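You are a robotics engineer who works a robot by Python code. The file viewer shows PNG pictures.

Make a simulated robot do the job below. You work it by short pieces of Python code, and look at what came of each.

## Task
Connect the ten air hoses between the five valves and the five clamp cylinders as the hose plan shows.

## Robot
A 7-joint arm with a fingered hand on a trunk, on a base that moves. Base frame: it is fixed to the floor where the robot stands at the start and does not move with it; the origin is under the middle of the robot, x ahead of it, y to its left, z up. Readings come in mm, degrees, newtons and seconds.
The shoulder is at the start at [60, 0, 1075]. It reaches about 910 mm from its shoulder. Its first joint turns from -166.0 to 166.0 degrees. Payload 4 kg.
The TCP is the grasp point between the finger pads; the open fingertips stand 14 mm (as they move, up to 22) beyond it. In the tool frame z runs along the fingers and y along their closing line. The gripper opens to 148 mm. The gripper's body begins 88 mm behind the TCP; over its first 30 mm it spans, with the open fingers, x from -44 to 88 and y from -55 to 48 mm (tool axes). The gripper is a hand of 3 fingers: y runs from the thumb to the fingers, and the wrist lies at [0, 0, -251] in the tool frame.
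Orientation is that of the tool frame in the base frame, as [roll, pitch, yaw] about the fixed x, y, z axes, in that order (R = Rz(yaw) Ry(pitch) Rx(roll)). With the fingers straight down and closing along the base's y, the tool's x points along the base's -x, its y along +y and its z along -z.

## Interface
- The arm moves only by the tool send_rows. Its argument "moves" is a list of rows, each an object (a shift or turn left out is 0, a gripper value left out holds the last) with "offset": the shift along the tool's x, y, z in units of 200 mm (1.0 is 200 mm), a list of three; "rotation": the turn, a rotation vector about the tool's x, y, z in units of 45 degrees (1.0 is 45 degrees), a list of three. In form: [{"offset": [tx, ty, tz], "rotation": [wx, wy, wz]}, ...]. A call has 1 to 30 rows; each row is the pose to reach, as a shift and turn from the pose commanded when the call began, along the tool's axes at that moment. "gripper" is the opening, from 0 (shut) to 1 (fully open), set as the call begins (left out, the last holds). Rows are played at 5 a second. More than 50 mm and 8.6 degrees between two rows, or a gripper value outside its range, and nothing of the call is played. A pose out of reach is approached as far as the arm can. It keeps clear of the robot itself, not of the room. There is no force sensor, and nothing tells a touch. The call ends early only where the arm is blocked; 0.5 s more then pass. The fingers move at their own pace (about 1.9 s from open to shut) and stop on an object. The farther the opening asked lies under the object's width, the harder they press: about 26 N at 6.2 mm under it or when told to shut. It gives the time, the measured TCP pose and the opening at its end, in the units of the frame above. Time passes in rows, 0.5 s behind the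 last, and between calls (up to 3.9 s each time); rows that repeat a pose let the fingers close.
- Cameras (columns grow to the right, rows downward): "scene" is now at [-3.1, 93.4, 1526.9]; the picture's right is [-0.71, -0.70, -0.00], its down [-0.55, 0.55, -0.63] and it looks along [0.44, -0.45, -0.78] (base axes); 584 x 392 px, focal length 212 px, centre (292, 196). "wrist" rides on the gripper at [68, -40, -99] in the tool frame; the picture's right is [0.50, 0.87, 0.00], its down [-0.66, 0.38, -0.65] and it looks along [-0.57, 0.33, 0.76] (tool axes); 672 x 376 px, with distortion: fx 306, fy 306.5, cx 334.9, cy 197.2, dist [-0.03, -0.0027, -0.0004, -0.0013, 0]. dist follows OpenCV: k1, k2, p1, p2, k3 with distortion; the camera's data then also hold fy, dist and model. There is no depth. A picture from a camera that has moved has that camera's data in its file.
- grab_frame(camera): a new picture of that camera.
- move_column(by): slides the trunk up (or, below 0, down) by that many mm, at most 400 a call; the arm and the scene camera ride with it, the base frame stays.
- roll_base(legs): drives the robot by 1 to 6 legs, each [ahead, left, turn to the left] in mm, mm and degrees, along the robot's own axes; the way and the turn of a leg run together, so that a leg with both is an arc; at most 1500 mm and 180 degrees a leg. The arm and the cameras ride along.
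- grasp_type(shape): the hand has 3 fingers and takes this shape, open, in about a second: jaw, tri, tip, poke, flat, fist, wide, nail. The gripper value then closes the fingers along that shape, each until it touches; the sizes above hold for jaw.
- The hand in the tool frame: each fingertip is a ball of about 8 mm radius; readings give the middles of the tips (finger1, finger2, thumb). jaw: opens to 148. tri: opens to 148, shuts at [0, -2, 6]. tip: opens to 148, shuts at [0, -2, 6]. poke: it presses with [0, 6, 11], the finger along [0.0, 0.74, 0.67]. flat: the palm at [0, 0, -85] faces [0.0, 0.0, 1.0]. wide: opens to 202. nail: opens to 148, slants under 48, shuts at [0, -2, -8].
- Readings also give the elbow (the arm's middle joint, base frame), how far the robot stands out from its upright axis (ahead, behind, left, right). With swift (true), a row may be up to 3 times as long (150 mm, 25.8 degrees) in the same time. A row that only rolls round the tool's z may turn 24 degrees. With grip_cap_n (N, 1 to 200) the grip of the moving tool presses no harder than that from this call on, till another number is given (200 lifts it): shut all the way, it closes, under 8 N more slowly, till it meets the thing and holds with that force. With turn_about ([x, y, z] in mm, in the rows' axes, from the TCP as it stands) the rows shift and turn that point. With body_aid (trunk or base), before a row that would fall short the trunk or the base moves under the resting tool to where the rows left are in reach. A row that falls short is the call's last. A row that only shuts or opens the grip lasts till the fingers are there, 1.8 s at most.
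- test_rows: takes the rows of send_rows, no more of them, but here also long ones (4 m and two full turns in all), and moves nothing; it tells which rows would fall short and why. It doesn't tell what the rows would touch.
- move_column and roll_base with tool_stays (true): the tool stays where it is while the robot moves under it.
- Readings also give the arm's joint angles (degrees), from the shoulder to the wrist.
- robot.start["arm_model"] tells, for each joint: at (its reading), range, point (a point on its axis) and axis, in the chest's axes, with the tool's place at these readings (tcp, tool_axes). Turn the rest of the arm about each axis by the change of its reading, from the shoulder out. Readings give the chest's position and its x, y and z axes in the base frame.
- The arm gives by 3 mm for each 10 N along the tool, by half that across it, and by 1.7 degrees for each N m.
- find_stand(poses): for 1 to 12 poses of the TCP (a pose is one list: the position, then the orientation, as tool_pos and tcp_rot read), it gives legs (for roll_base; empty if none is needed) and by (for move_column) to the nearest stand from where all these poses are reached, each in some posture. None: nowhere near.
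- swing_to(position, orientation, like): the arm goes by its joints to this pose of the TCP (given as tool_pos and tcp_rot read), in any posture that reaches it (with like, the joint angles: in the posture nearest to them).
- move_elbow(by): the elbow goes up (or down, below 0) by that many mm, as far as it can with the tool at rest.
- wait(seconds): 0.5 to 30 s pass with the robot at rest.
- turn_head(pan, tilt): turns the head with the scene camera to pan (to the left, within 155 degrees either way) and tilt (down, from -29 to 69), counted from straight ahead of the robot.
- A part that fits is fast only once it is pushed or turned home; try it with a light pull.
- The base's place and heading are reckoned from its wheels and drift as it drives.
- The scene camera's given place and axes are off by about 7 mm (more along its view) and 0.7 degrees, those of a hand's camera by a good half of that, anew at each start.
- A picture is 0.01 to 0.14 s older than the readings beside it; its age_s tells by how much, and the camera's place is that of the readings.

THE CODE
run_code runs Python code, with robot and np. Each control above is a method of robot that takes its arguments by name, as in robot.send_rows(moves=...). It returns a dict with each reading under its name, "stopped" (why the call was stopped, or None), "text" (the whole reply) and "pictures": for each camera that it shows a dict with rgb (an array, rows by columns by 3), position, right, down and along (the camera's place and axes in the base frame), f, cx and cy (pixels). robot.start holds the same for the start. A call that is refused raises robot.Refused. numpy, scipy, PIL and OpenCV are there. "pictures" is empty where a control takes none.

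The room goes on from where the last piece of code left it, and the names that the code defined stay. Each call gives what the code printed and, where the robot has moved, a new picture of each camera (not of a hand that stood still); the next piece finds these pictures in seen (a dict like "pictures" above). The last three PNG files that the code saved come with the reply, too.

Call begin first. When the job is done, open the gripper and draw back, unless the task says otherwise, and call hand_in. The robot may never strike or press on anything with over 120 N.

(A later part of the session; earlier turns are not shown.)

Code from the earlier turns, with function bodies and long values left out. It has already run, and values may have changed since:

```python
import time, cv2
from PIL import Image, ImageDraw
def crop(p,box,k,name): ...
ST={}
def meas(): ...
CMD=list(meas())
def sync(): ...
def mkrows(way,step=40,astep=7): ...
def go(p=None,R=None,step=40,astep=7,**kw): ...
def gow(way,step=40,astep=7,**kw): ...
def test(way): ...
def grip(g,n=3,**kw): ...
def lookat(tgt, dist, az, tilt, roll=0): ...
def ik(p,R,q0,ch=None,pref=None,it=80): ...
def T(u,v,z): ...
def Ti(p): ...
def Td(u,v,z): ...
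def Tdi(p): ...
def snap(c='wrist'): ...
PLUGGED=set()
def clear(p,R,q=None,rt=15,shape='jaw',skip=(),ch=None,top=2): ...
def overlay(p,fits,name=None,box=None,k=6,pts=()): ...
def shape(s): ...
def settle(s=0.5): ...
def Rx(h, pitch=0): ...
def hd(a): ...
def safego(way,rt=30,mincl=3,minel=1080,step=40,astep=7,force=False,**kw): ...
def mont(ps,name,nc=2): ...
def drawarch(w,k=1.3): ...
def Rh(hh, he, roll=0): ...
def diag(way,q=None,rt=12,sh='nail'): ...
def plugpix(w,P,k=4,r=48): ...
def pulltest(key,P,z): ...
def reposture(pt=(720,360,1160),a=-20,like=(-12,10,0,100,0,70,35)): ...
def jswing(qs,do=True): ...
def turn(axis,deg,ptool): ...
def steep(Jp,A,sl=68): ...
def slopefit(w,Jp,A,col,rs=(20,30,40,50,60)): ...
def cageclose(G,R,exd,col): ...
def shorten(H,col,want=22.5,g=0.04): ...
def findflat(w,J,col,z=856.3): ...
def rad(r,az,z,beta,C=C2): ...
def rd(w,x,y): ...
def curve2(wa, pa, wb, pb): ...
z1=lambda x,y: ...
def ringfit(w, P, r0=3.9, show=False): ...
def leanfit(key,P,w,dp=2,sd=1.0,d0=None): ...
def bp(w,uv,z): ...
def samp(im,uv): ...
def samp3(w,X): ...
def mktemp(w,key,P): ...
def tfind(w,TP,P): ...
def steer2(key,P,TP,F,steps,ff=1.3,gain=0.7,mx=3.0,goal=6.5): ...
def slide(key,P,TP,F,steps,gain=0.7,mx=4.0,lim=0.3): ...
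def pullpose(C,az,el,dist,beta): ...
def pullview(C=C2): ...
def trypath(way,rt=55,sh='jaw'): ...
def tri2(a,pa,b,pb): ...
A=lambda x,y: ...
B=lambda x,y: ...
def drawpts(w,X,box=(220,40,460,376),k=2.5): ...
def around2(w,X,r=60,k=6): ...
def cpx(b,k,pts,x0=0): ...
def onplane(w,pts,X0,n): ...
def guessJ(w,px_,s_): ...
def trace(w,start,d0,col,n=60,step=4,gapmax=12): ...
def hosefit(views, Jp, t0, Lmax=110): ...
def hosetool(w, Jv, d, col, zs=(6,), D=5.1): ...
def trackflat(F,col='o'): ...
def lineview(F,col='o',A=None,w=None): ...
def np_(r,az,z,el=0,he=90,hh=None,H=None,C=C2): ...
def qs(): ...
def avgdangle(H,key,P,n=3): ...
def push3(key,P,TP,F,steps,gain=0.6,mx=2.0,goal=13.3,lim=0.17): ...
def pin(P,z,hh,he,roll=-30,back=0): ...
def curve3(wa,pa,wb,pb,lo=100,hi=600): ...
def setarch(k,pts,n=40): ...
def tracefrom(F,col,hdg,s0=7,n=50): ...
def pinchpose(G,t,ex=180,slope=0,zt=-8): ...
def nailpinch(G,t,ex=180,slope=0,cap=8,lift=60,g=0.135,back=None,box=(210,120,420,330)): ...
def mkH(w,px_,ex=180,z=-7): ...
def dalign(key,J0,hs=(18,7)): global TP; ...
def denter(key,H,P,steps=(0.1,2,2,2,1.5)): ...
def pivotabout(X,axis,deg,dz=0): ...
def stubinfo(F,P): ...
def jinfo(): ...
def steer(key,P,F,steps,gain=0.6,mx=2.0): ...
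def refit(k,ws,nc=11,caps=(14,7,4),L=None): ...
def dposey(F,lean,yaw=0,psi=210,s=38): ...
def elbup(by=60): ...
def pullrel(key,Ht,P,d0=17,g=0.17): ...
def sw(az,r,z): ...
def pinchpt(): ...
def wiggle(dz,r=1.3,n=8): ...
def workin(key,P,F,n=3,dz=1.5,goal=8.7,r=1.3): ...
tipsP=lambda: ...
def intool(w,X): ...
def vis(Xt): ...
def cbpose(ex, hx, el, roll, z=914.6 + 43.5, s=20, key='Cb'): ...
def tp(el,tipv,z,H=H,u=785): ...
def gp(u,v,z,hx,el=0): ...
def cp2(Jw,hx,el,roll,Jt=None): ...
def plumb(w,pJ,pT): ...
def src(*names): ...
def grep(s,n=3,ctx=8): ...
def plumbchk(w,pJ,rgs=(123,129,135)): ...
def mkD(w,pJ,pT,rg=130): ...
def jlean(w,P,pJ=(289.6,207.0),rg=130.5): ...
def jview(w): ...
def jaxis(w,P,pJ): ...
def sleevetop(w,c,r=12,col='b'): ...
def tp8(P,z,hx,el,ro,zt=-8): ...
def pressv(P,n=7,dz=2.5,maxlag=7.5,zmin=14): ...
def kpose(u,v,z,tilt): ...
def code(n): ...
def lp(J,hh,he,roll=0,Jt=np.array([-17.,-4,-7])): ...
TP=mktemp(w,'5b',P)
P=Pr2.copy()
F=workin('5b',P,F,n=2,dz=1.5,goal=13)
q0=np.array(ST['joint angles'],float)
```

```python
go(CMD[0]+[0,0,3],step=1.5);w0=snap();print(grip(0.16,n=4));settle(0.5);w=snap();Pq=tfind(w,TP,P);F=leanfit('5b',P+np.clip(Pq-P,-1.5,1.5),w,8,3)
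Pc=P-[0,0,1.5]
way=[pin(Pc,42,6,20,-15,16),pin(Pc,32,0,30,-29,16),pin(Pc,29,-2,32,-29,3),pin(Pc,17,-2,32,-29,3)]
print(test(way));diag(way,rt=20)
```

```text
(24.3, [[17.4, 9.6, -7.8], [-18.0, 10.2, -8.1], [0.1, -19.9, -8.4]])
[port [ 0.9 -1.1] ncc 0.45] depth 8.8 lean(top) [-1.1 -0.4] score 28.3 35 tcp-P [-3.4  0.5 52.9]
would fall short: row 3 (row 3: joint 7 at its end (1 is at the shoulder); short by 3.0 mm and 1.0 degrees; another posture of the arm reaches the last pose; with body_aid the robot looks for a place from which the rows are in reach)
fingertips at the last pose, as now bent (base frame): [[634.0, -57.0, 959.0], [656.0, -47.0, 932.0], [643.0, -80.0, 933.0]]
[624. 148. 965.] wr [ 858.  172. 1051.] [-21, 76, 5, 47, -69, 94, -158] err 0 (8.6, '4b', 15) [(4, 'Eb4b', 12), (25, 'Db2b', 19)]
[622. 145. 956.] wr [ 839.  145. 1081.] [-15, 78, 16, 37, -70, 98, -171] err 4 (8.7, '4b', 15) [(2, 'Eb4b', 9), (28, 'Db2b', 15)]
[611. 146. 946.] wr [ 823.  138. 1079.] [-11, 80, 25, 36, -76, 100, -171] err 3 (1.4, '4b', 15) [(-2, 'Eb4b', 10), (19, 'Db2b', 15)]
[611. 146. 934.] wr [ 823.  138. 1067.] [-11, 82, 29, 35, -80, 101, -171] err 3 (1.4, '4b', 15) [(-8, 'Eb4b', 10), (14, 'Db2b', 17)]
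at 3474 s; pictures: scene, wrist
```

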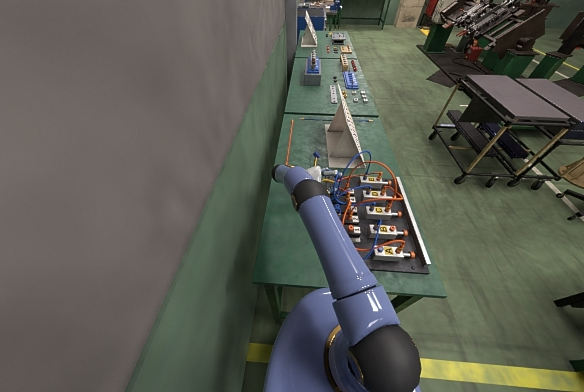

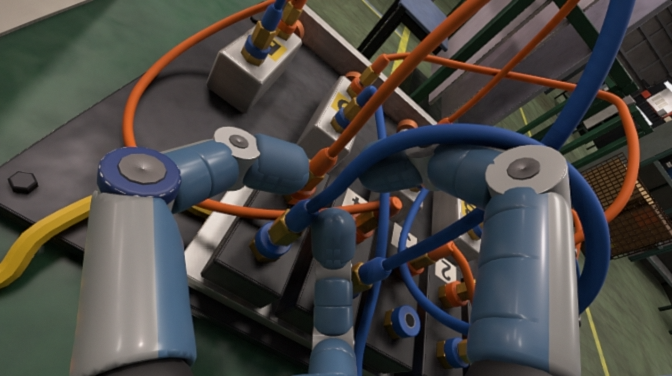

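```python
for hh,he,ro in ((2,32,-29),(2,42,-29),(2,50,-29),(0,42,-27),(0,32,-26),(3,25,-27),(0,50,-29),(4,35,-29)):
    way=[pin(Pc,42,6,20,-15,16),pin(Pc,32,hh+1,he-2,ro,16),pin(Pc,29,hh,he,ro,3),pin(Pc,17,hh,he,ro,3)]
    p_,R_=way[2];print(hh,he,ro,test(way).split('\n')[0][:130],clear(p_,R_,None,17,'nail',skip=('5b',),top=1))
```

```text
2 32 -29 every row is in reach [(0.7, '4b', 15)]
2 42 -29 every row is in reach [(1.0, '4b', 15)]
2 50 -29 every row is in reach [(1.1, '4b', 15)]
0 42 -27 every row is in reach [(2.9, '4b', 15)]
0 32 -26 every row is in reach [(2.8, '4b', 15)]
3 25 -27 every row is in reach [(0.5, '4b', 15)]
0 50 -29 every row is in reach [(2.1, '4b', 15)]
4 35 -29 every row is in reach [(-0.2, '4b', 15)]
at 3474 s; pictures: scene, wrist
```

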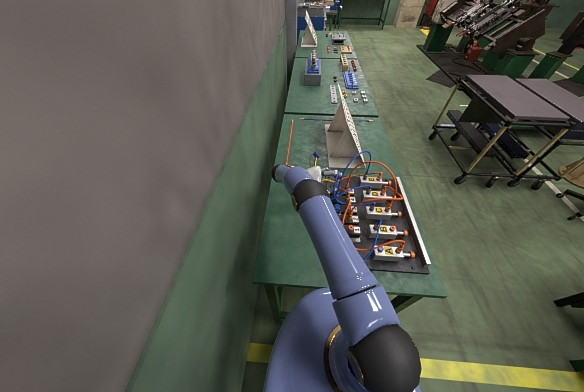

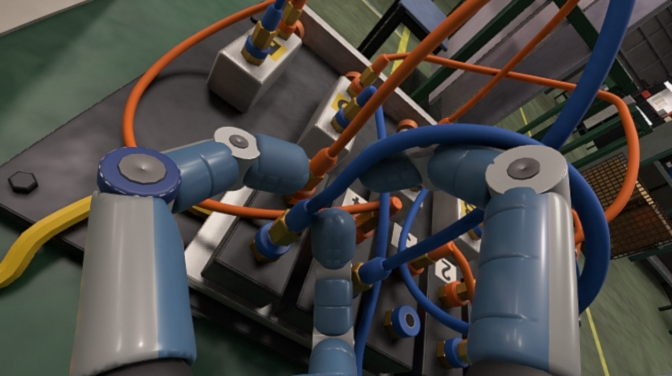

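```python
go(CMD[0]+14*hd(9)-[0,0,3],step=3);w0=snap()
ok=gow([pin(Pc,42,6,20,-15,20),pin(Pc,31,2,29,-27.5,17)],step=3,astep=2.5);settle(0.5);w=snap();print(ok,Tdi(meas()[0]-CMD[0]));qs()
F=leanfit('5b',P,w,8.5,2);S_=intool(w,F['tip']-37*F['d']);print('sleeve in tool',S_);mont([w0['rgb'],overlay(w,[F],k=3,pts=[P])],'a.png',2)
```

```text
True [0.1 0.3 1.9]
[-16, 76, 12, 42, -67, 95, -172] gap 24.4
depth 8.9 lean(top) [ 0.8 -0.7] score 15.1 18 tcp-P [ 4.2  0.8 42.6]
sleeve in tool [-10.   -5.8   8.9]
at 3480 s; pictures: scene, wrist, a.png
```

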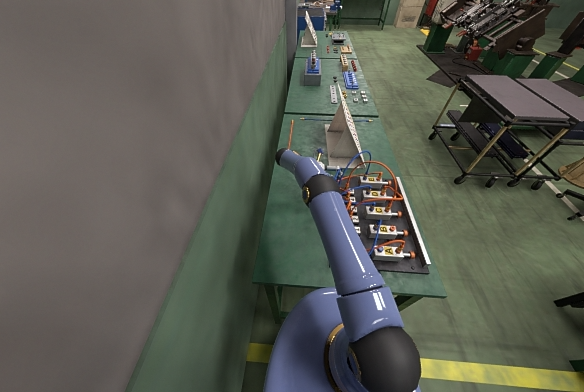

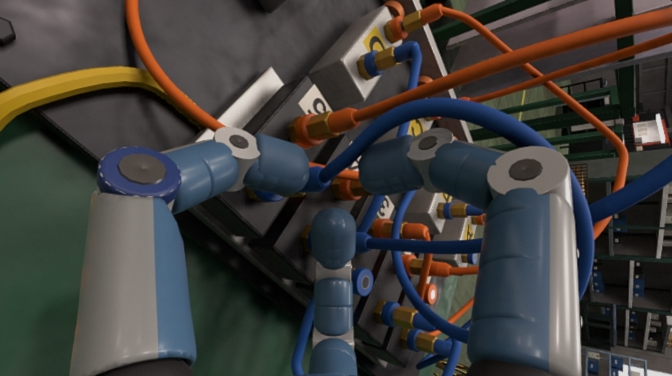

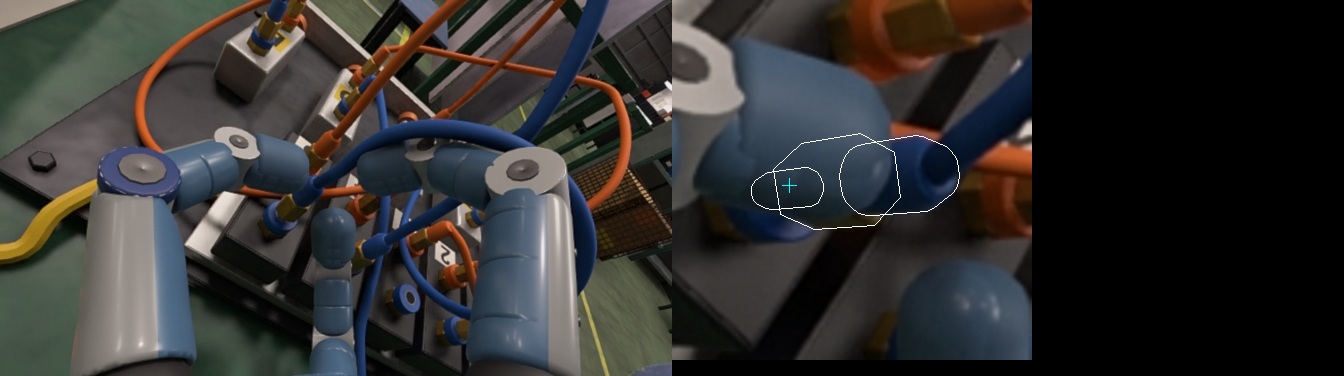

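```python
tgt=np.array([-6.75,-3.9,-5.0]);e=CMD[1]@(S_-tgt);print(Tdi(e));grip(0.14,n=2)
go(CMD[0]+e*0.6,step=2);w1=snap();F=leanfit('5b',P,w1,8.5,2);S_=intool(w1,F['tip']-37*F['d']);print('sleeve in tool',S_);e=CMD[1]@(S_-tgt);print(Tdi(e))
go(CMD[0]+e,step=2);w=snap();F=leanfit('5b',P,w,8.5,2);print('sleeve in tool',intool(w,F['tip']-37*F['d']),Tdi(meas()[0]-CMD[0]));print(tipsP());qs()
mont([overlay(w1,[F],box=(230,130,390,290),k=4),overlay(w,[F],box=(230,130,390,290),k=4)],'a.png',2)
```

```text
[-10.3  -0.6 -10. ]
depth 9.6 lean(top) [-1.2 -2.1] score 21.9 26 tcp-P [-2.4  1.9 36.5]
sleeve in tool [-7.5 -4.8  3. ]
[-6.4 -0.7 -4.8]
depth 8.4 lean(top) [-2.4 -0.4] score 29.4 33 tcp-P [-9.3 -0.4 32.8]
sleeve in tool [-7.1 -3.6 -5.6] [-0.8  0.1  3. ]
[[-11.1   0.9  52.8]
 [  2.2  14.9  27.9]
 [  2.4 -15.7  29.4]]
[-15, 77, 12, 43, -67, 93, -172] gap 20.4
at 3483 s; pictures: scene, wrist, a.png
```

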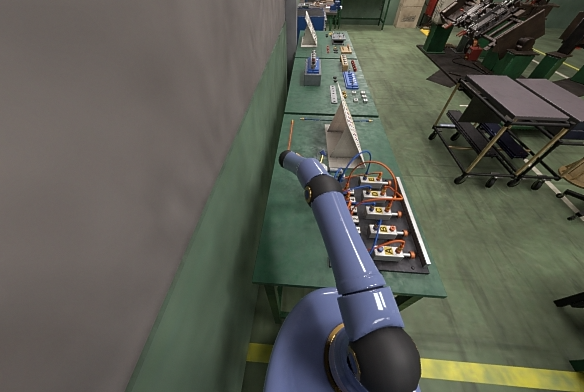

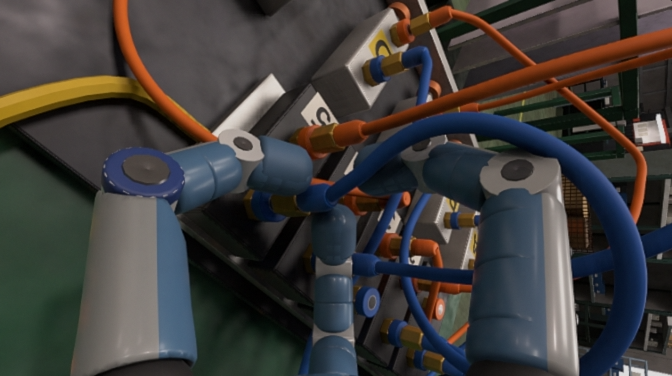

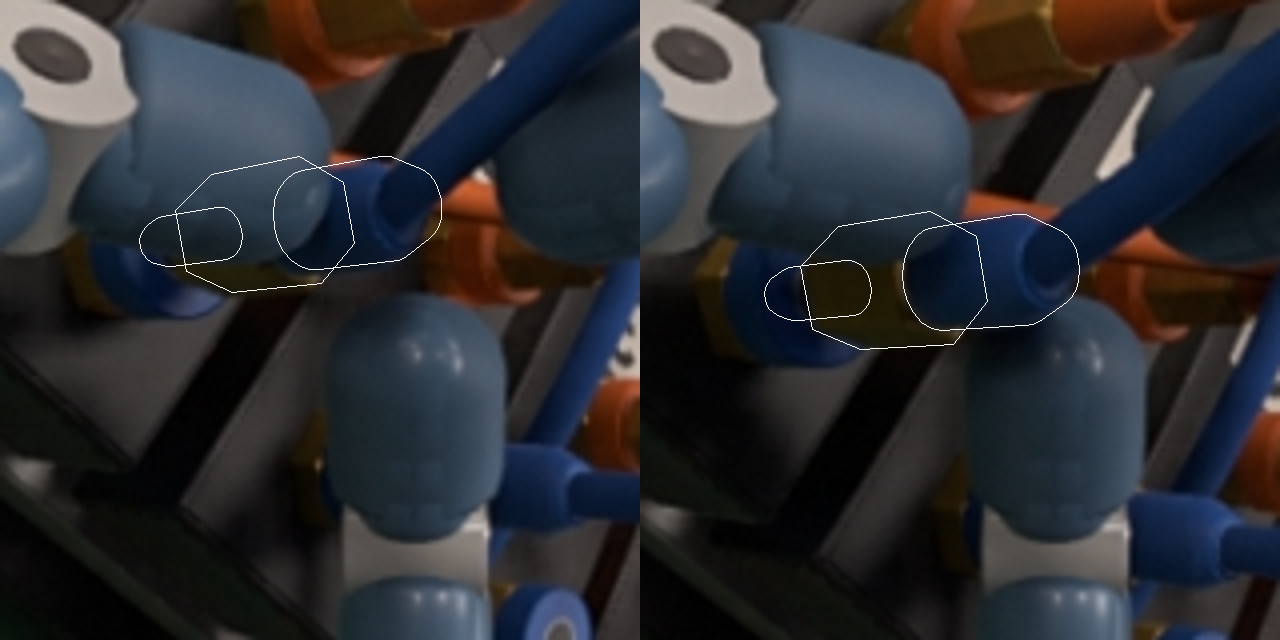

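```python
print(grip(0,n=6,grip_cap_n=10));print(tipsP().round(1).tolist());print(grip(0,n=2,grip_cap_n=16));ims=[];w=snap();ims.append(plugpix(w,P+[0,0,5],4,45))
for i in range(5):
    go(CMD[0]-[0,0,2.2],step=1.5);w=snap();lg=Tdi(meas()[0]-CMD[0]);print('z',tipsP()[:,2].round(1),'lag',lg,ST['finger_gap']);ims.append(plugpix(w,P+[0,0,5],4,45))
    if lg[2]>8.5: break
mont(ims,'a.png',3)
```

```text
(9.4, [[6.0, 3.6, -8.7], [-10.1, 7.0, -9.3], [0.0, -13.4, -9.0]])
[[-5.3, 0.5, 42.8], [1.0, 11.2, 32.0], [1.7, -11.6, 31.4]]
(7.2, [[4.9, 3.0, -10.5], [-7.1, 6.9, -10.5], [-0.2, -13.3, -8.8]])
z [39.1 34.  32.1] lag [-3.   0.9  3.6] 2.6
z [37.2 34.9 31.3] lag [-3.9 -0.3  4.8] 1.2
z [34.  31.7 28.1] lag [-4.4  0.3  3.8] 0.1
z [31.6 29.3 26.2] lag [-4.   0.4  3.6] 0.1
z [31.2 28.9 25.8] lag [-5.  -0.   5.4] 0.1
at 3490 s; pictures: scene, wrist, a.png
```

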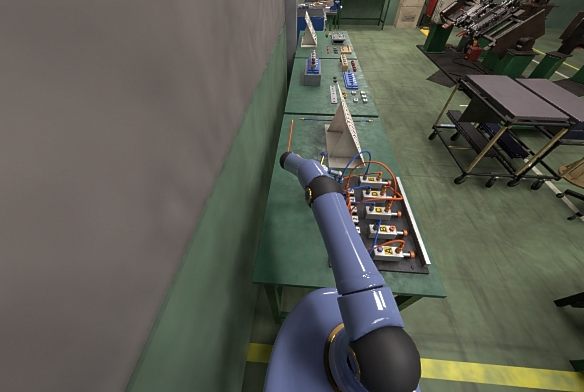

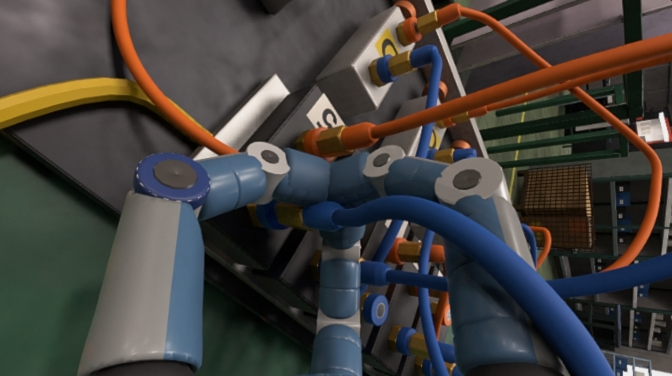

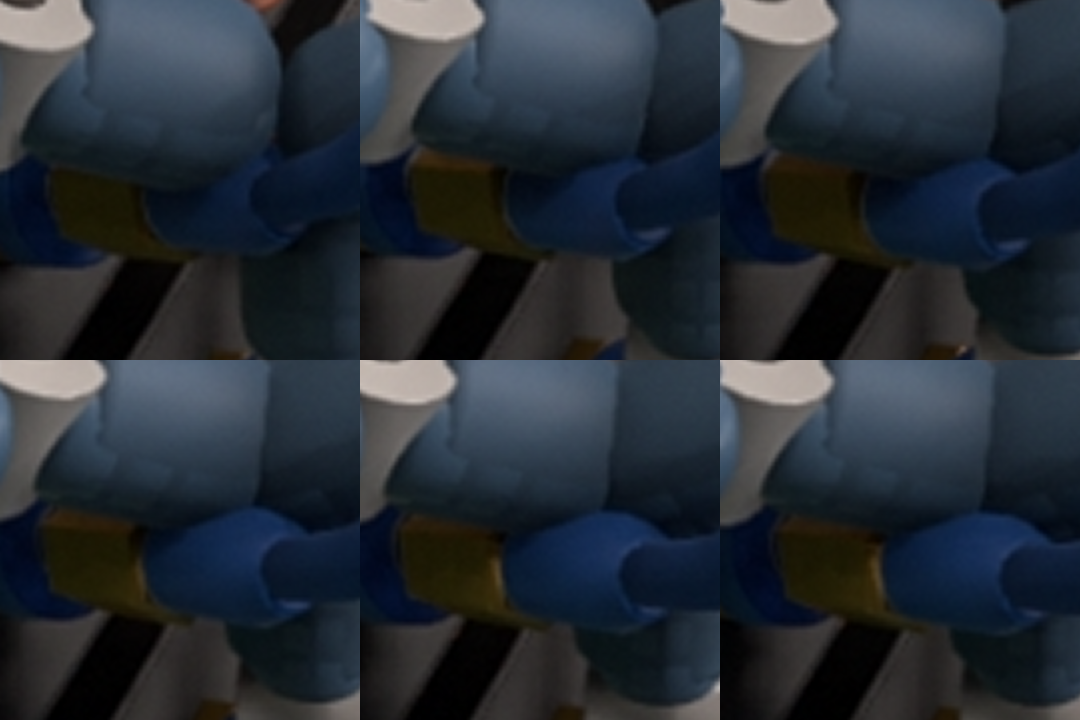

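```python
print(grip(0.15,n=4));go(CMD[0]+[0,0,10]+4*hd(2),step=2);settle(0.5);w=snap();print(Tdi(meas()[0]-CMD[0]));print(tipsP())
F=leanfit('5b',P,w,9,3);S_=intool(w,F['tip']-37*F['d']);print('sleeve in tool',S_);Image.fromarray(overlay(w,[F],box=(220,130,390,290),k=5,pts=[P])).save('a.png')
```

```text
(22.3, [[16.6, 10.0, -7.8], [-17.6, 9.7, -8.7], [0.2, -18.8, -8.0]])
[-0.   0.6  1.4]
[[ -6.3   1.   51.3]
 [  8.   17.3  24.6]
 [  7.1 -16.2  26.7]]
depth 10.4 lean(top) [-0.1  1. ] score 19.1 24 tcp-P [-4.5  0.2 30.2]
sleeve in tool [-5.9 -1.8 -3.2]
at 3494 s; pictures: scene, wrist, a.png
```

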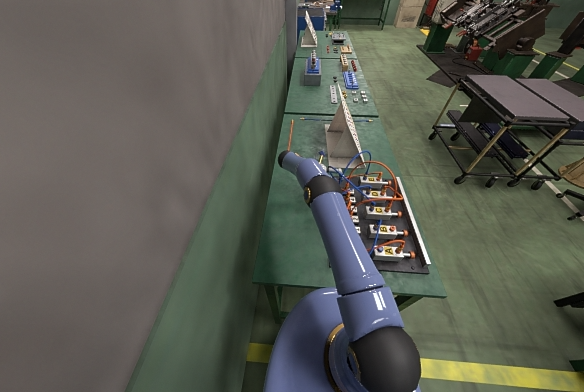

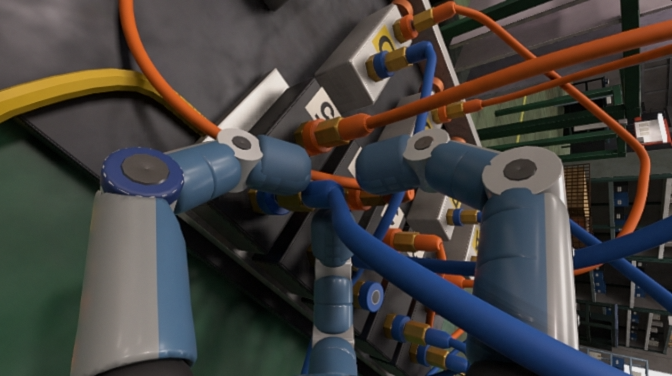

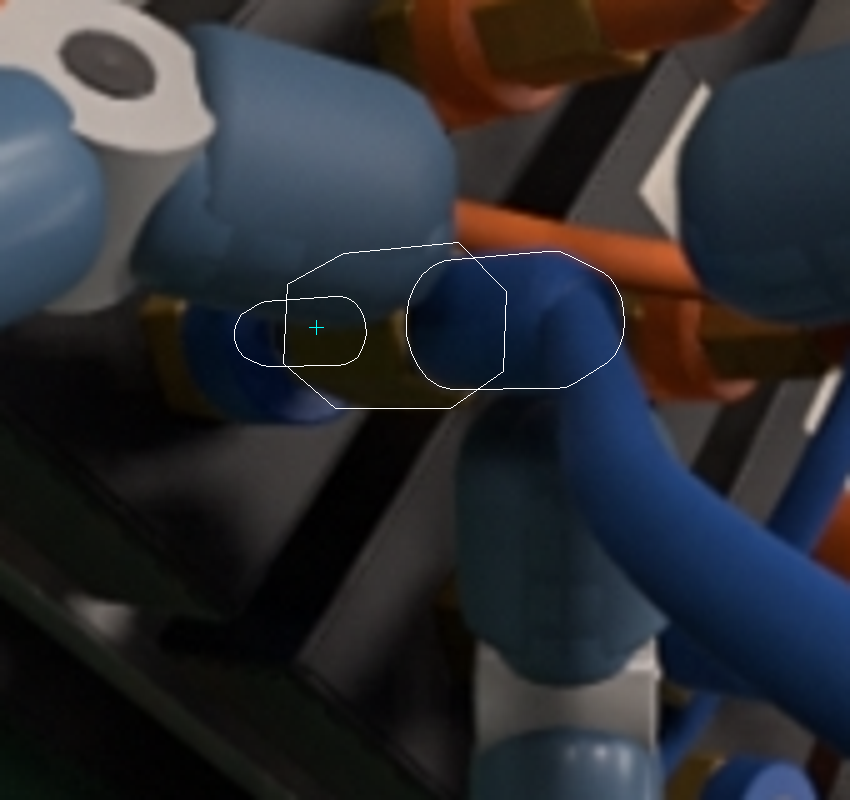

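```python
grip(0.15,n=1,grip_cap_n=45)
top=F['tip']-46*F['d'];f1=meas()[0]+meas()[1]@np.array(ST['fingertips'][0]);e=top-f1;print('top-P',Tdi(top-P),'top-f1',Tdi(e))
e=(P+Td(-0.5,0.3,0)-f1)*[1,1,0];go(CMD[0]+e,step=2);print(tipsP());ims=[]
print(clear(CMD[0]-[0,0,14],CMD[1],None,19,'nail',skip=('5b',),top=3))
go(CMD[0]-[0,0,5],step=2)
for i in range(4):
    go(CMD[0]-[0,0,2.2],step=1.5);w=snap();lg=Tdi(meas()[0]-CMD[0]);print('f1',tipsP()[0].round(1),ST['fingertips'][0],'lag',lg);ims.append(plugpix(w,P+[0,0,22],4,60))
    if lg[2]>8.5: break
mont(ims,'a.png',4)
```

```text
top-P [ 0.4  0.8 35.6] top-f1 [  6.8  -0.2 -15.6]
[[  0.4  -0.6  52. ]
 [ 14.2  16.5  25.1]
 [ 13.4 -17.   27.2]]
[(7.4, '4b', 15), (8.4, 'valves', 15), (23.6, '5o', 1)]
f1 [-2.3  1.1 45.7] [16.6, 10.0, -8.1] lag [-1.3  1.   3.2]
f1 [-1.7  1.2 45.2] [18.3, 11.5, -8.6] lag [-0.1  0.5  2.8]
f1 [-2.2  0.6 43.1] [17.8, 10.6, -7.5] lag [-0.1  0.5  4.2]
f1 [-2.2  1.1 41.8] [17.8, 10.6, -7.5] lag [-0.1  1.   5.1]
at 3500 s; pictures: scene, wrist, a.png
```

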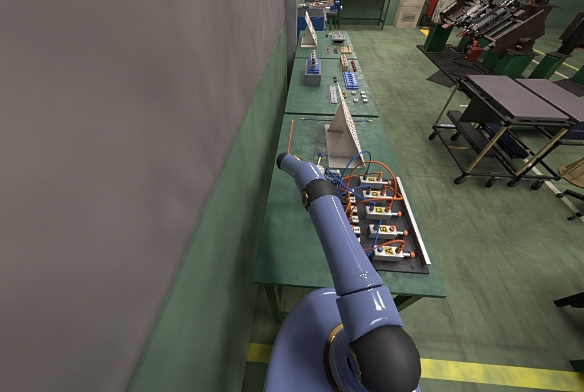

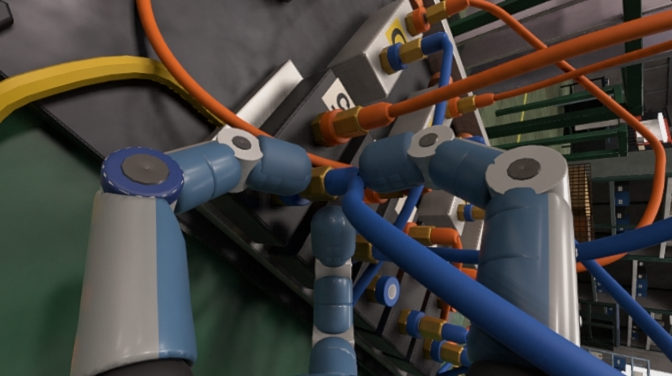

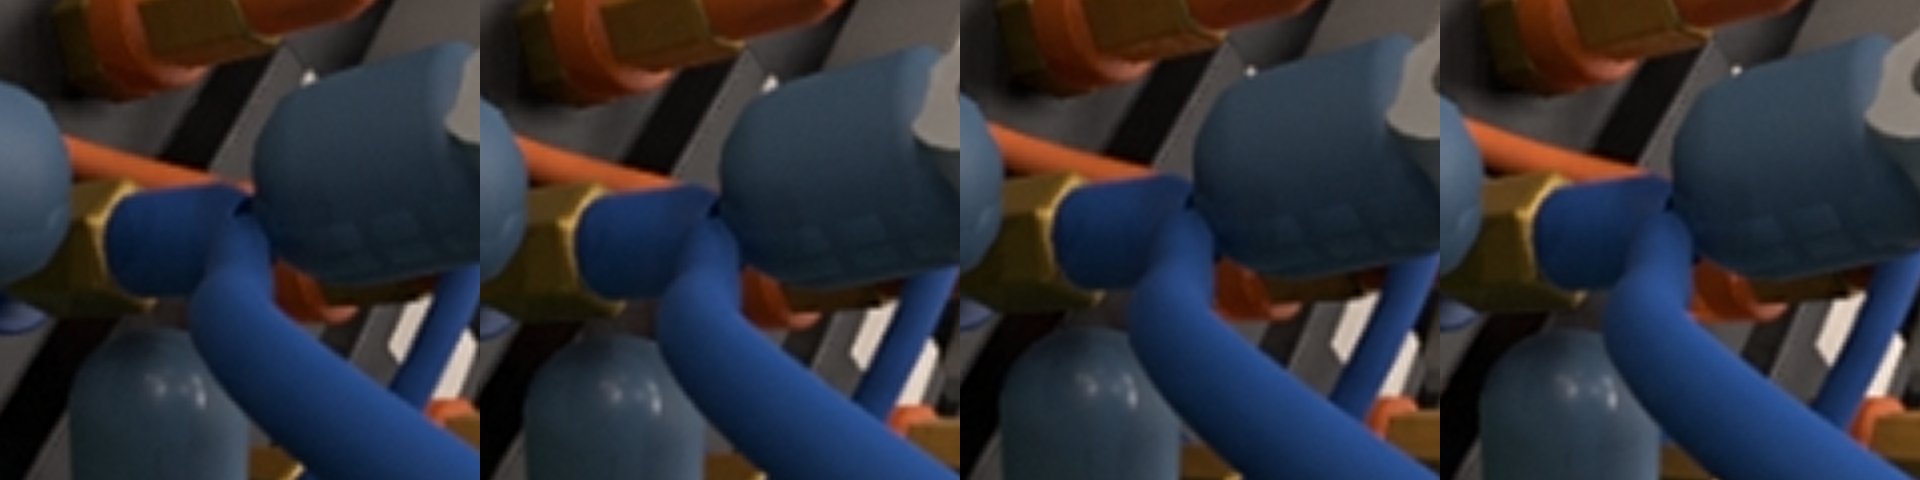

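```python
ims=[]
for i in range(3):
    go(CMD[0]-[0,0,2.0]+Td(0.4,0,0),step=1.5);w=snap();lg=Tdi(meas()[0]-CMD[0]);print('f1',tipsP()[0].round(1),ST['fingertips'][0],'lag',lg);ims.append(plugpix(w,P+[0,0,22],4,60))
    if lg[2]>9: break
mont(ims,'a.png',3)
```

```text
f1 [-1.3  2.5 42.3] [17.7, 11.0, -8.0] lag [-0.   1.9  7.2]
f1 [-0.6  0.8 37.5] [16.6, 10.2, -7.7] lag [-0.1  0.3  5.8]
f1 [-1.8  0.7 37.3] [16.6, 10.2, -7.7] lag [-1.7  0.3  7.6]
at 3502 s; pictures: scene, wrist, a.png
```

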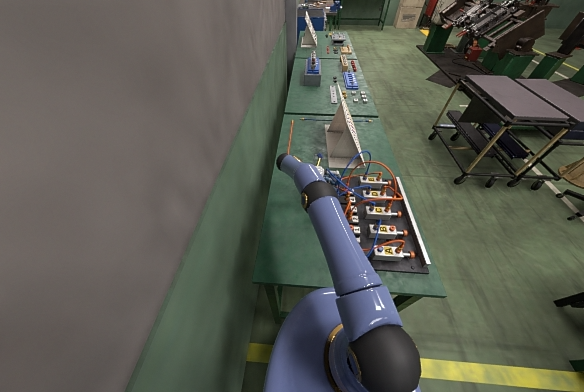

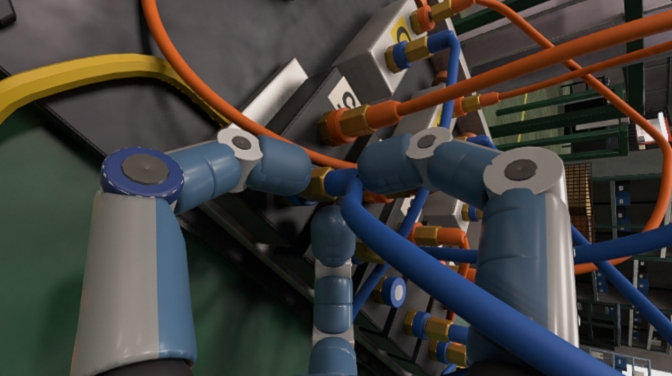

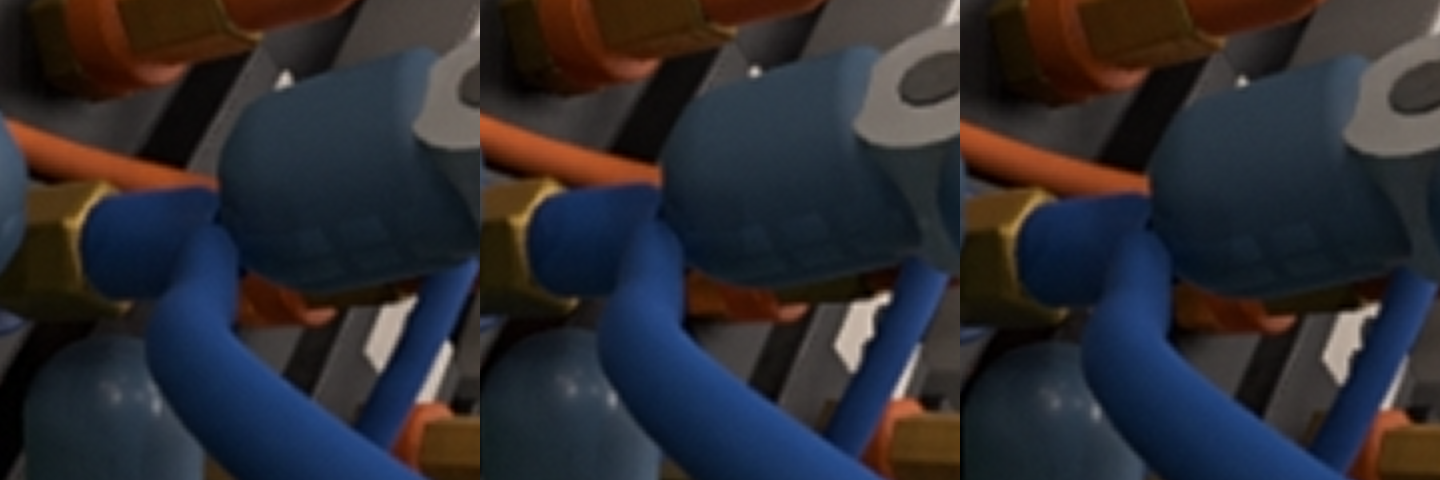

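```python
PLUGGED.add('5b');go(CMD[0]+[0,0,13],step=2);go(CMD[0]+12*hd(2)+[0,0,4],step=3);settle(0.5);w=snap();F=leanfit('5b',P,w,13,3);print(Tdi(meas()[0]-CMD[0]))
s=snap('scene');crop(s,(280,130,400,250),8,'a.png')
```

```text
depth 10.7 lean(top) [ 7.2 -5.8] score 14.1 19 tcp-P [13.6 -1.1 27. ]
[-1.  -0.5  1. ]
at 3506 s; pictures: scene, wrist, a.png
```

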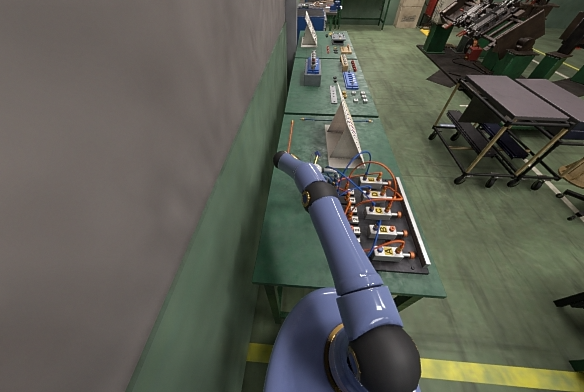

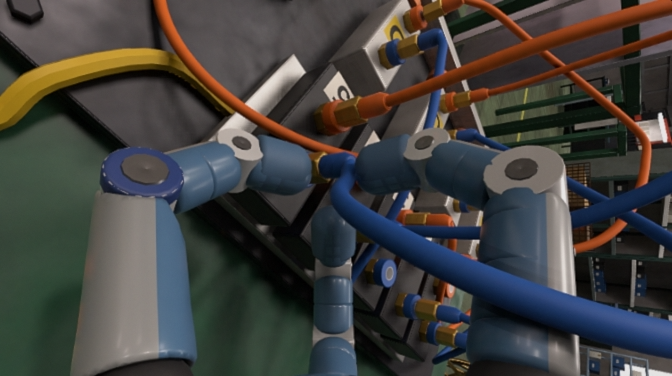

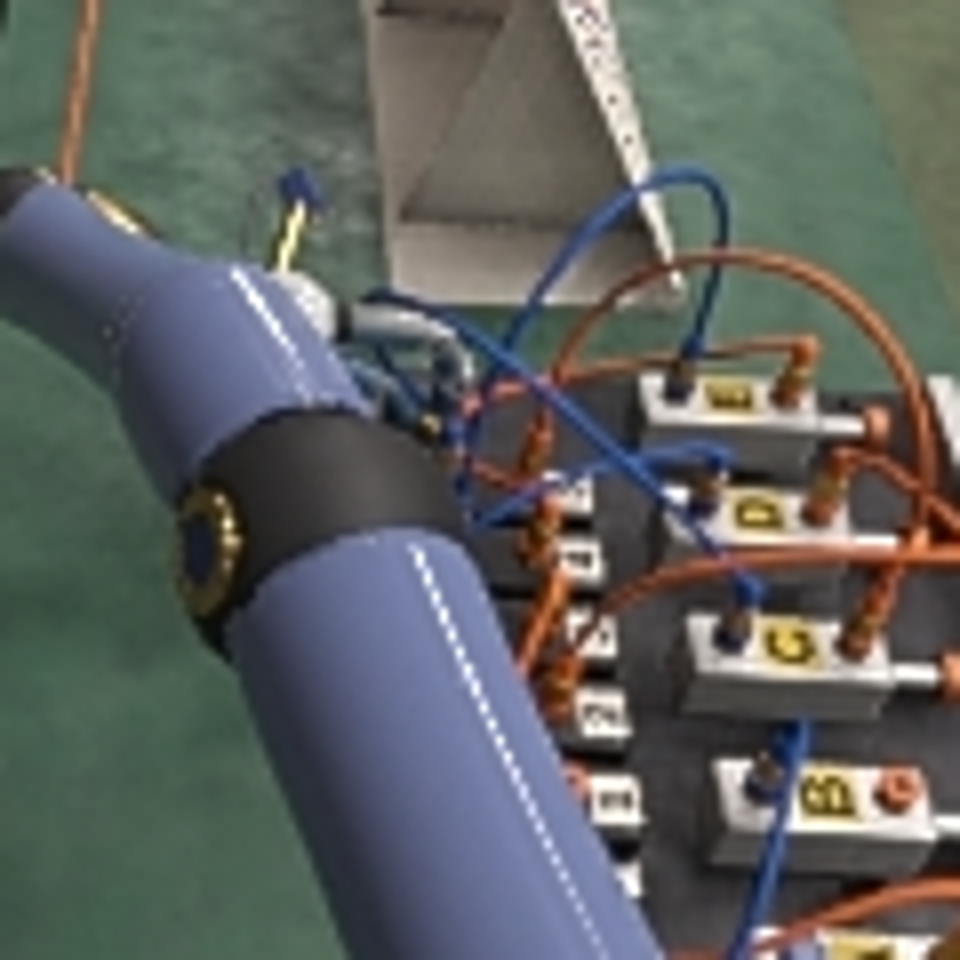

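```python
def creep(way,step=4,astep=2.5,tol=3.5,seglen=12,show=True,k=0.5):
    # move in short legs; stop on unusual lag or finger deflection
    ps=mkrows(way,seglen,6);l0=meas()[0]-CMD[0];t0=np.array(ST['fingertips']);ims=[];ok=True
    for i,x in enumerate(ps):
        r=go(*x,step=step,astep=astep);lg=meas()[0]-CMD[0]-l0;dt=np.abs(np.array(ST['fingertips'])-t0).max()
        if show: ims.append(cv2.resize(snap()['rgb'],None,fx=k,fy=k,interpolation=cv2.INTER_AREA))
        if not r or np.linalg.norm(lg)>tol+1.5 or dt>tol: print('creep stop at',i,len(ps),Tdi(lg),dt);ok=False;break
    if show: mont(ims[-12:],'c.png',min(4,len(ims)))
    print('at',Ti(CMD[0]).round(),'ok',ok);return ok
p0,R0=CMD[0].copy(),CMD[1].copy()
way=[(p0+Td(25,0,2),R0),(p0+Td(50,-3,4),Rh(3,36,-22))];diag(way,rt=19)
creep(way,k=0.7);s=snap('scene');crop(s,(280,130,400,250),8,'a.png')
```

```text
[659. 145. 943.] wr [ 878.  152. 1064.] [-18, 87, 25, 25, -80, 103, -171] err 6 (21.8, '5b', 0) [(2, 'Eb4b', 5), (34, 'Db2b', 19)]
[684. 142. 945.] wr [ 886.  152. 1092.] [-18, 85, 31, 25, -79, 102, -171] err 4 (40.6, 'wall', 39) [(18, 'Eb4b', 5), (51, 'Db2b', 17)]
creep stop at 2 6 [-2.1  3.5  3.5] 1.1999999999999993
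at [659. 145. 943.] ok False
at 3509 s; pictures: scene, wrist, c.png, a.png
```

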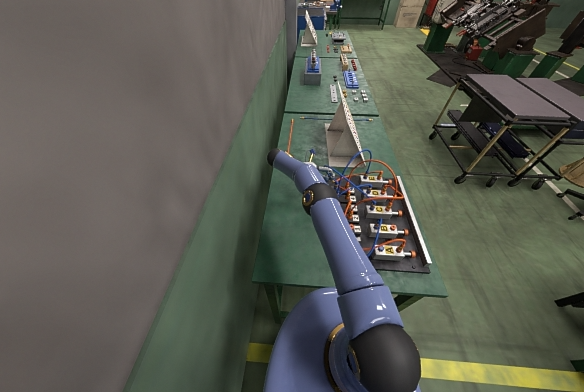

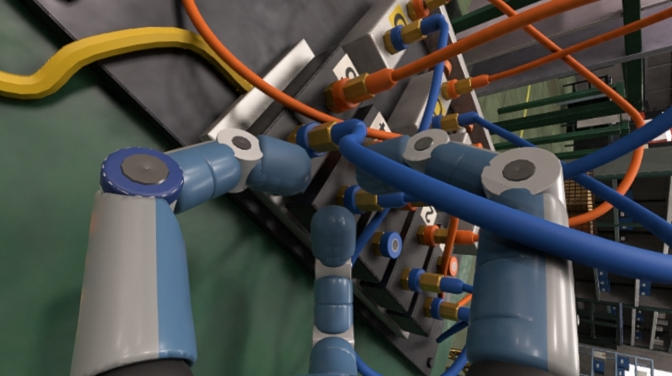

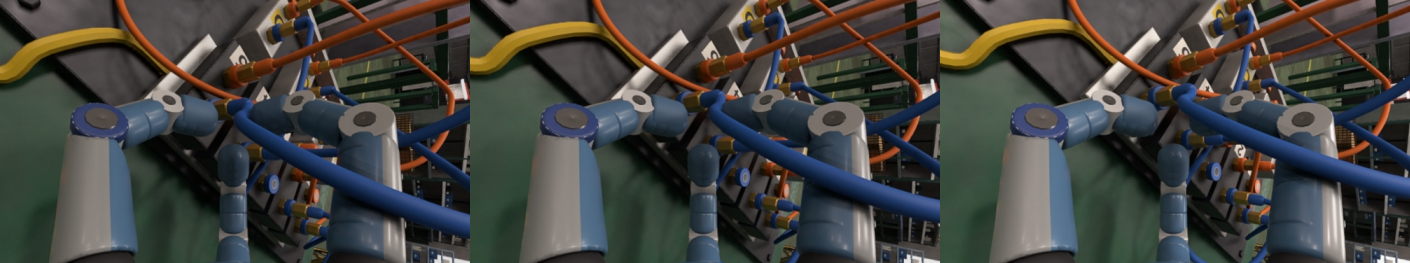

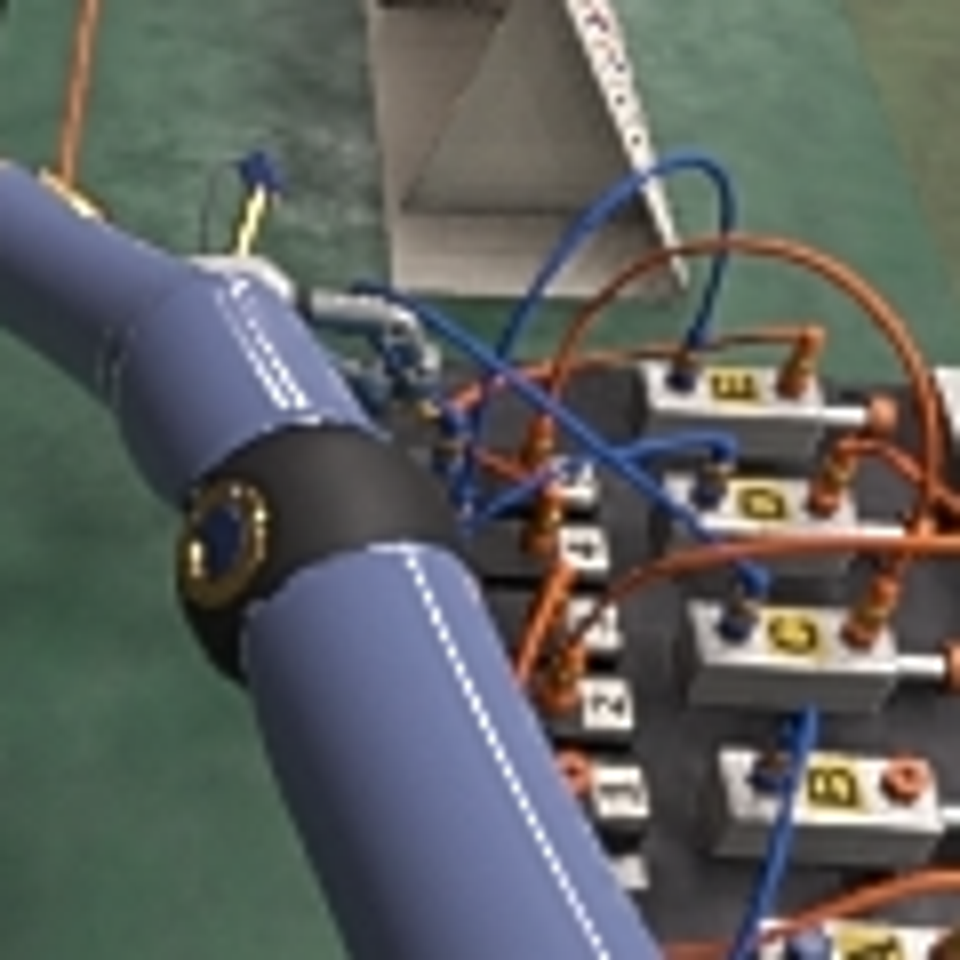

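```python
sync();CMD[0]=CMD[0]-[0,0,1.2]
way=[(T(685,150,945),Rh(6,38,-15)),(T(715,160,945),Rh(10,48,-5)),(T(750,170,950),Rh(14,58,0))];diag(way,rt=19)
creep(way,k=0.5);s=snap('scene');crop(s,(260,120,420,280),6,'a.png')
```

```text
[685. 150. 945.] wr [ 882.  171. 1100.] [-11, 77, 40, 44, -84, 100, -157] err 0 (44.0, '5b', 1) [(19, 'Eb4b', 3), (46, 'Db2b', 15)]
[715. 160. 945.] wr [ 880.  189. 1132.] [-7, 72, 45, 54, -80, 95, -145] err 0 (46.6, 'wall', 39) [(45, 'Eb4b', 3), (60, 'Db2b', 15)]
[750. 170. 950.] wr [ 879.  202. 1163.] [-3, 69, 51, 60, -75, 90, -141] err 0 (47.9, 'wall', 39) [(75, 'Eb4b', 5), (77, 'Db2b', 3)]
at [750. 170. 950.] ok True
at 3520 s; pictures: scene, wrist, c.png, a.png
```

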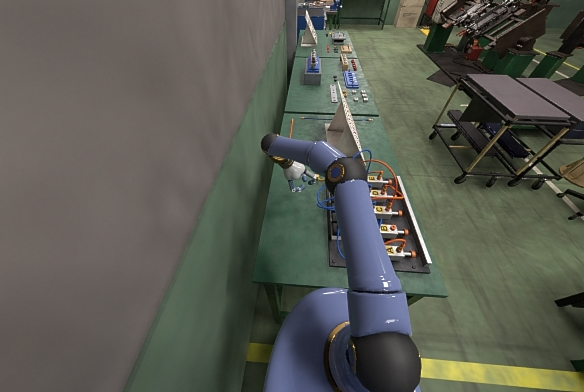

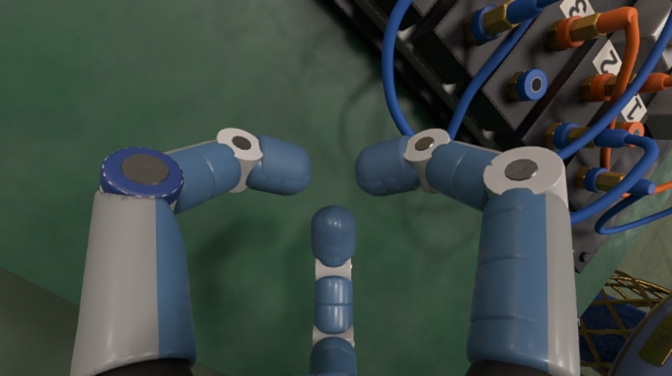

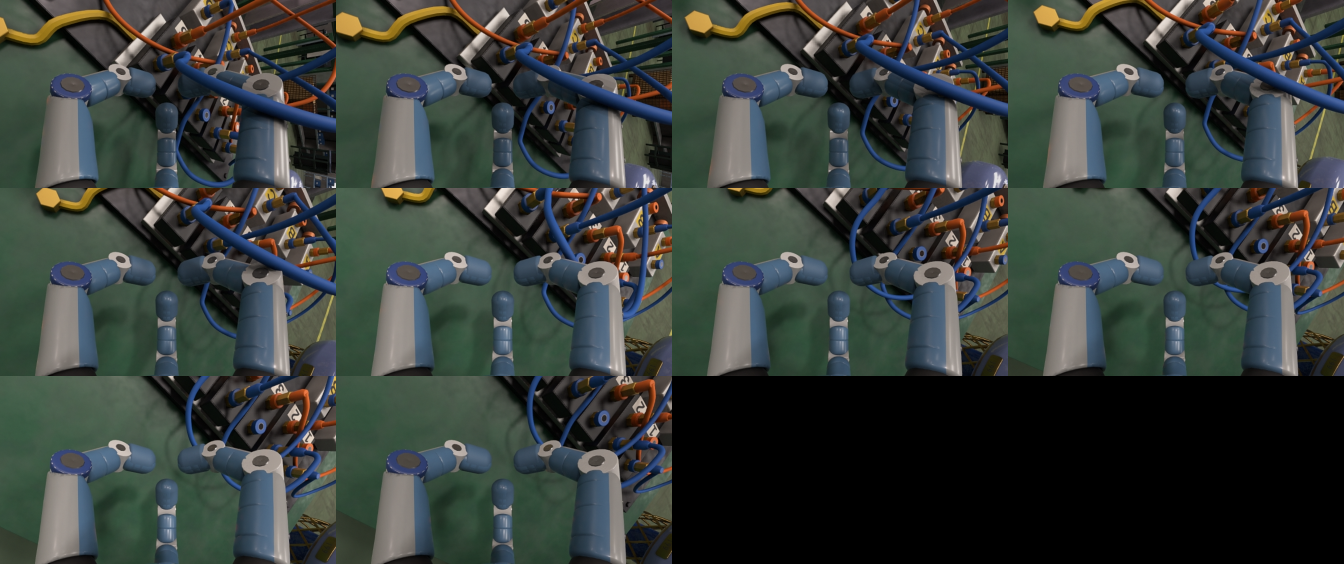

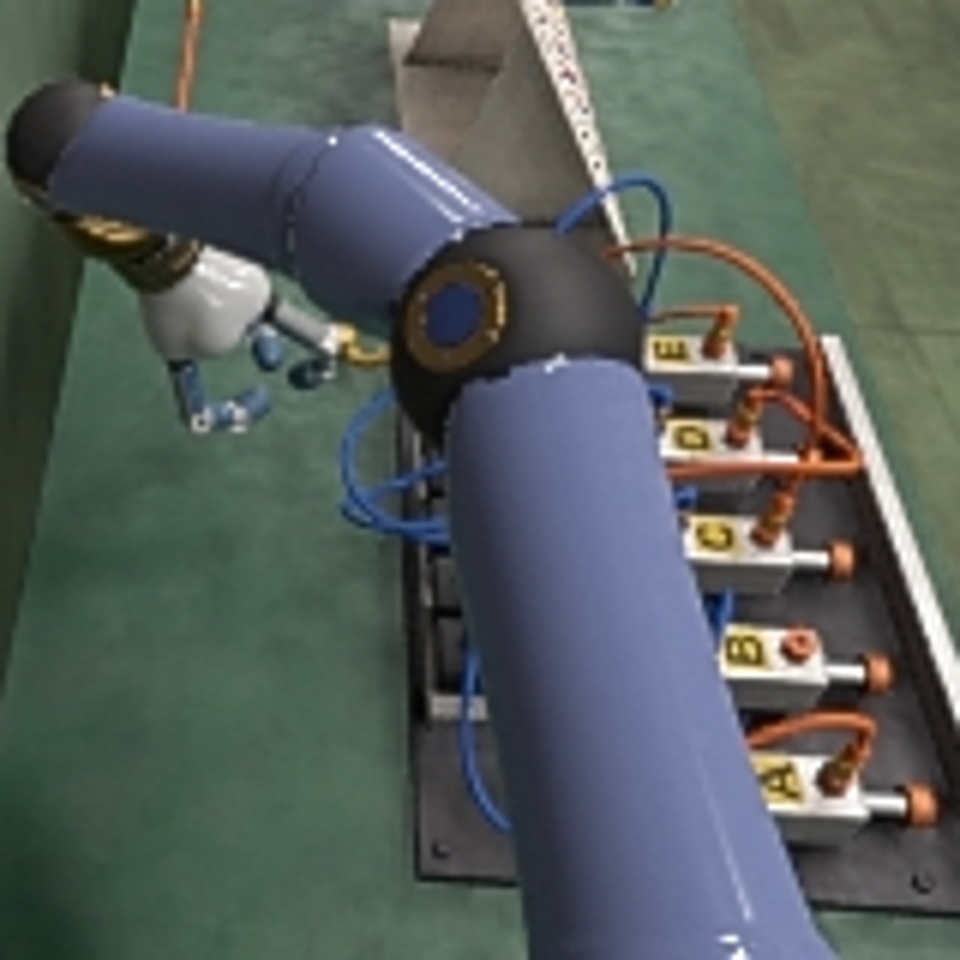

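```python
vs_=[]
safego([(T(770,190,1010),Rh(25,55,0))],20,step=15,astep=4);elbup(40)
for tg,dist,az,tilt in (((600,200,950),290,215,55),((560,250,950),340,240,35),((520,290,950),340,275,35)):
    x=lookat(T(*tg),dist,az,tilt);diag([x],rt=20)
```

```text
err 0 marg 26(q6) q [-3, 58, 51, 71, -75, 89, -145] clear (26.5, 'wall', 39) at 2/3 soft - elb 1269
[-21, 49, 15, 70, -48, 74, -154] gap 21.8
elbow [ 727.  496. 1338.]
[ 705.  273. 1048.] wr [ 910.  415. 1022.] [-49, 55, -9, 104, -82, 91, -82] err 0 (16.6, 'wall', 39) [(35, 'Db2b', 18), (117, 'Bb1b', 18)]
[ 619.  350. 1126.] wr [ 741.  560. 1188.] [-30, 6, 3, 146, -110, 67, -82] err 45 (128.1, '1b', 19) [(119, 'Do2o', 15), (130, 'Db2b', 15)]
[ 511.  405. 1126.] wr [ 491.  648. 1188.] [-35, -70, -74, 146, -163, 16, -143] err 231 (143.9, 'Ao', 19) [(107, 'Ao3o', 19), (113, 'Bb1b', 19)]
at 3523 s; pictures: scene, wrist
```

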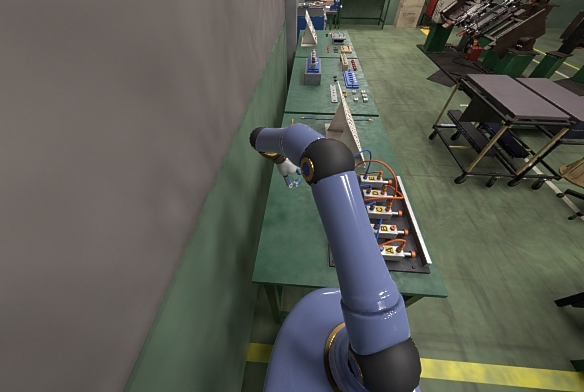

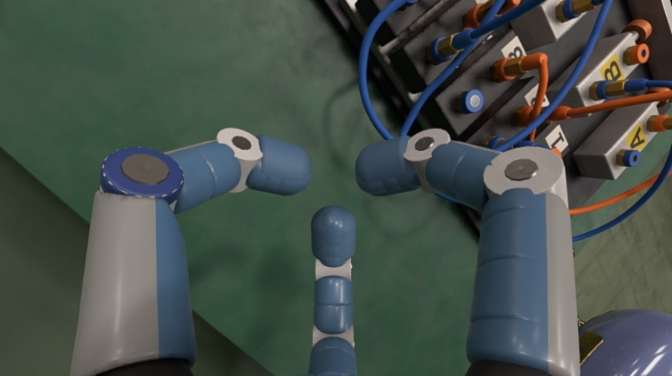

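```python
safego([(T(740,280,1130),Rx(hd(170),0))],20,step=20,astep=6);shape('jaw');grip(0.9,n=3)
vs_=[]
for pt,a in (((480,300,1170),130),((560,360,1160),65),((660,300,1150),0)):
    safego([(T(*pt),Rx(hd(a),0))],75,step=25,astep=7);settle();vs_.append(snap())
vs_.append(snap('scene'));mont([drawarch(w_,1) for w_ in vs_[:3]],'a.png',2);qs()
```

```text
err 0 marg 19(q7) q [3, 25, 24, 83, -10, 74, -148] clear (39.1, 'wall', 39) at 0/10 soft - elb 1351
err 0 marg 25(q7) q [25, 20, 10, 82, -4, 79, -144] clear (174.9, '1b', 0) at 0/11 soft - elb 1440
err 0 marg 33(q7) q [14, 7, 7, 101, -1, 72, -73] clear (198.5, '2o', 12) at 12/13 soft - elb 1452
err 0 marg 41(q6) q [-2, 17, 5, 89, -2, 74, 7] clear (189.0, '3o', 12) at 12/13 soft - elb 1456
[-2, 17, 4, 89, -1, 74, 6] gap 132.9
at 3536 s; pictures: scene, wrist, a.png
```

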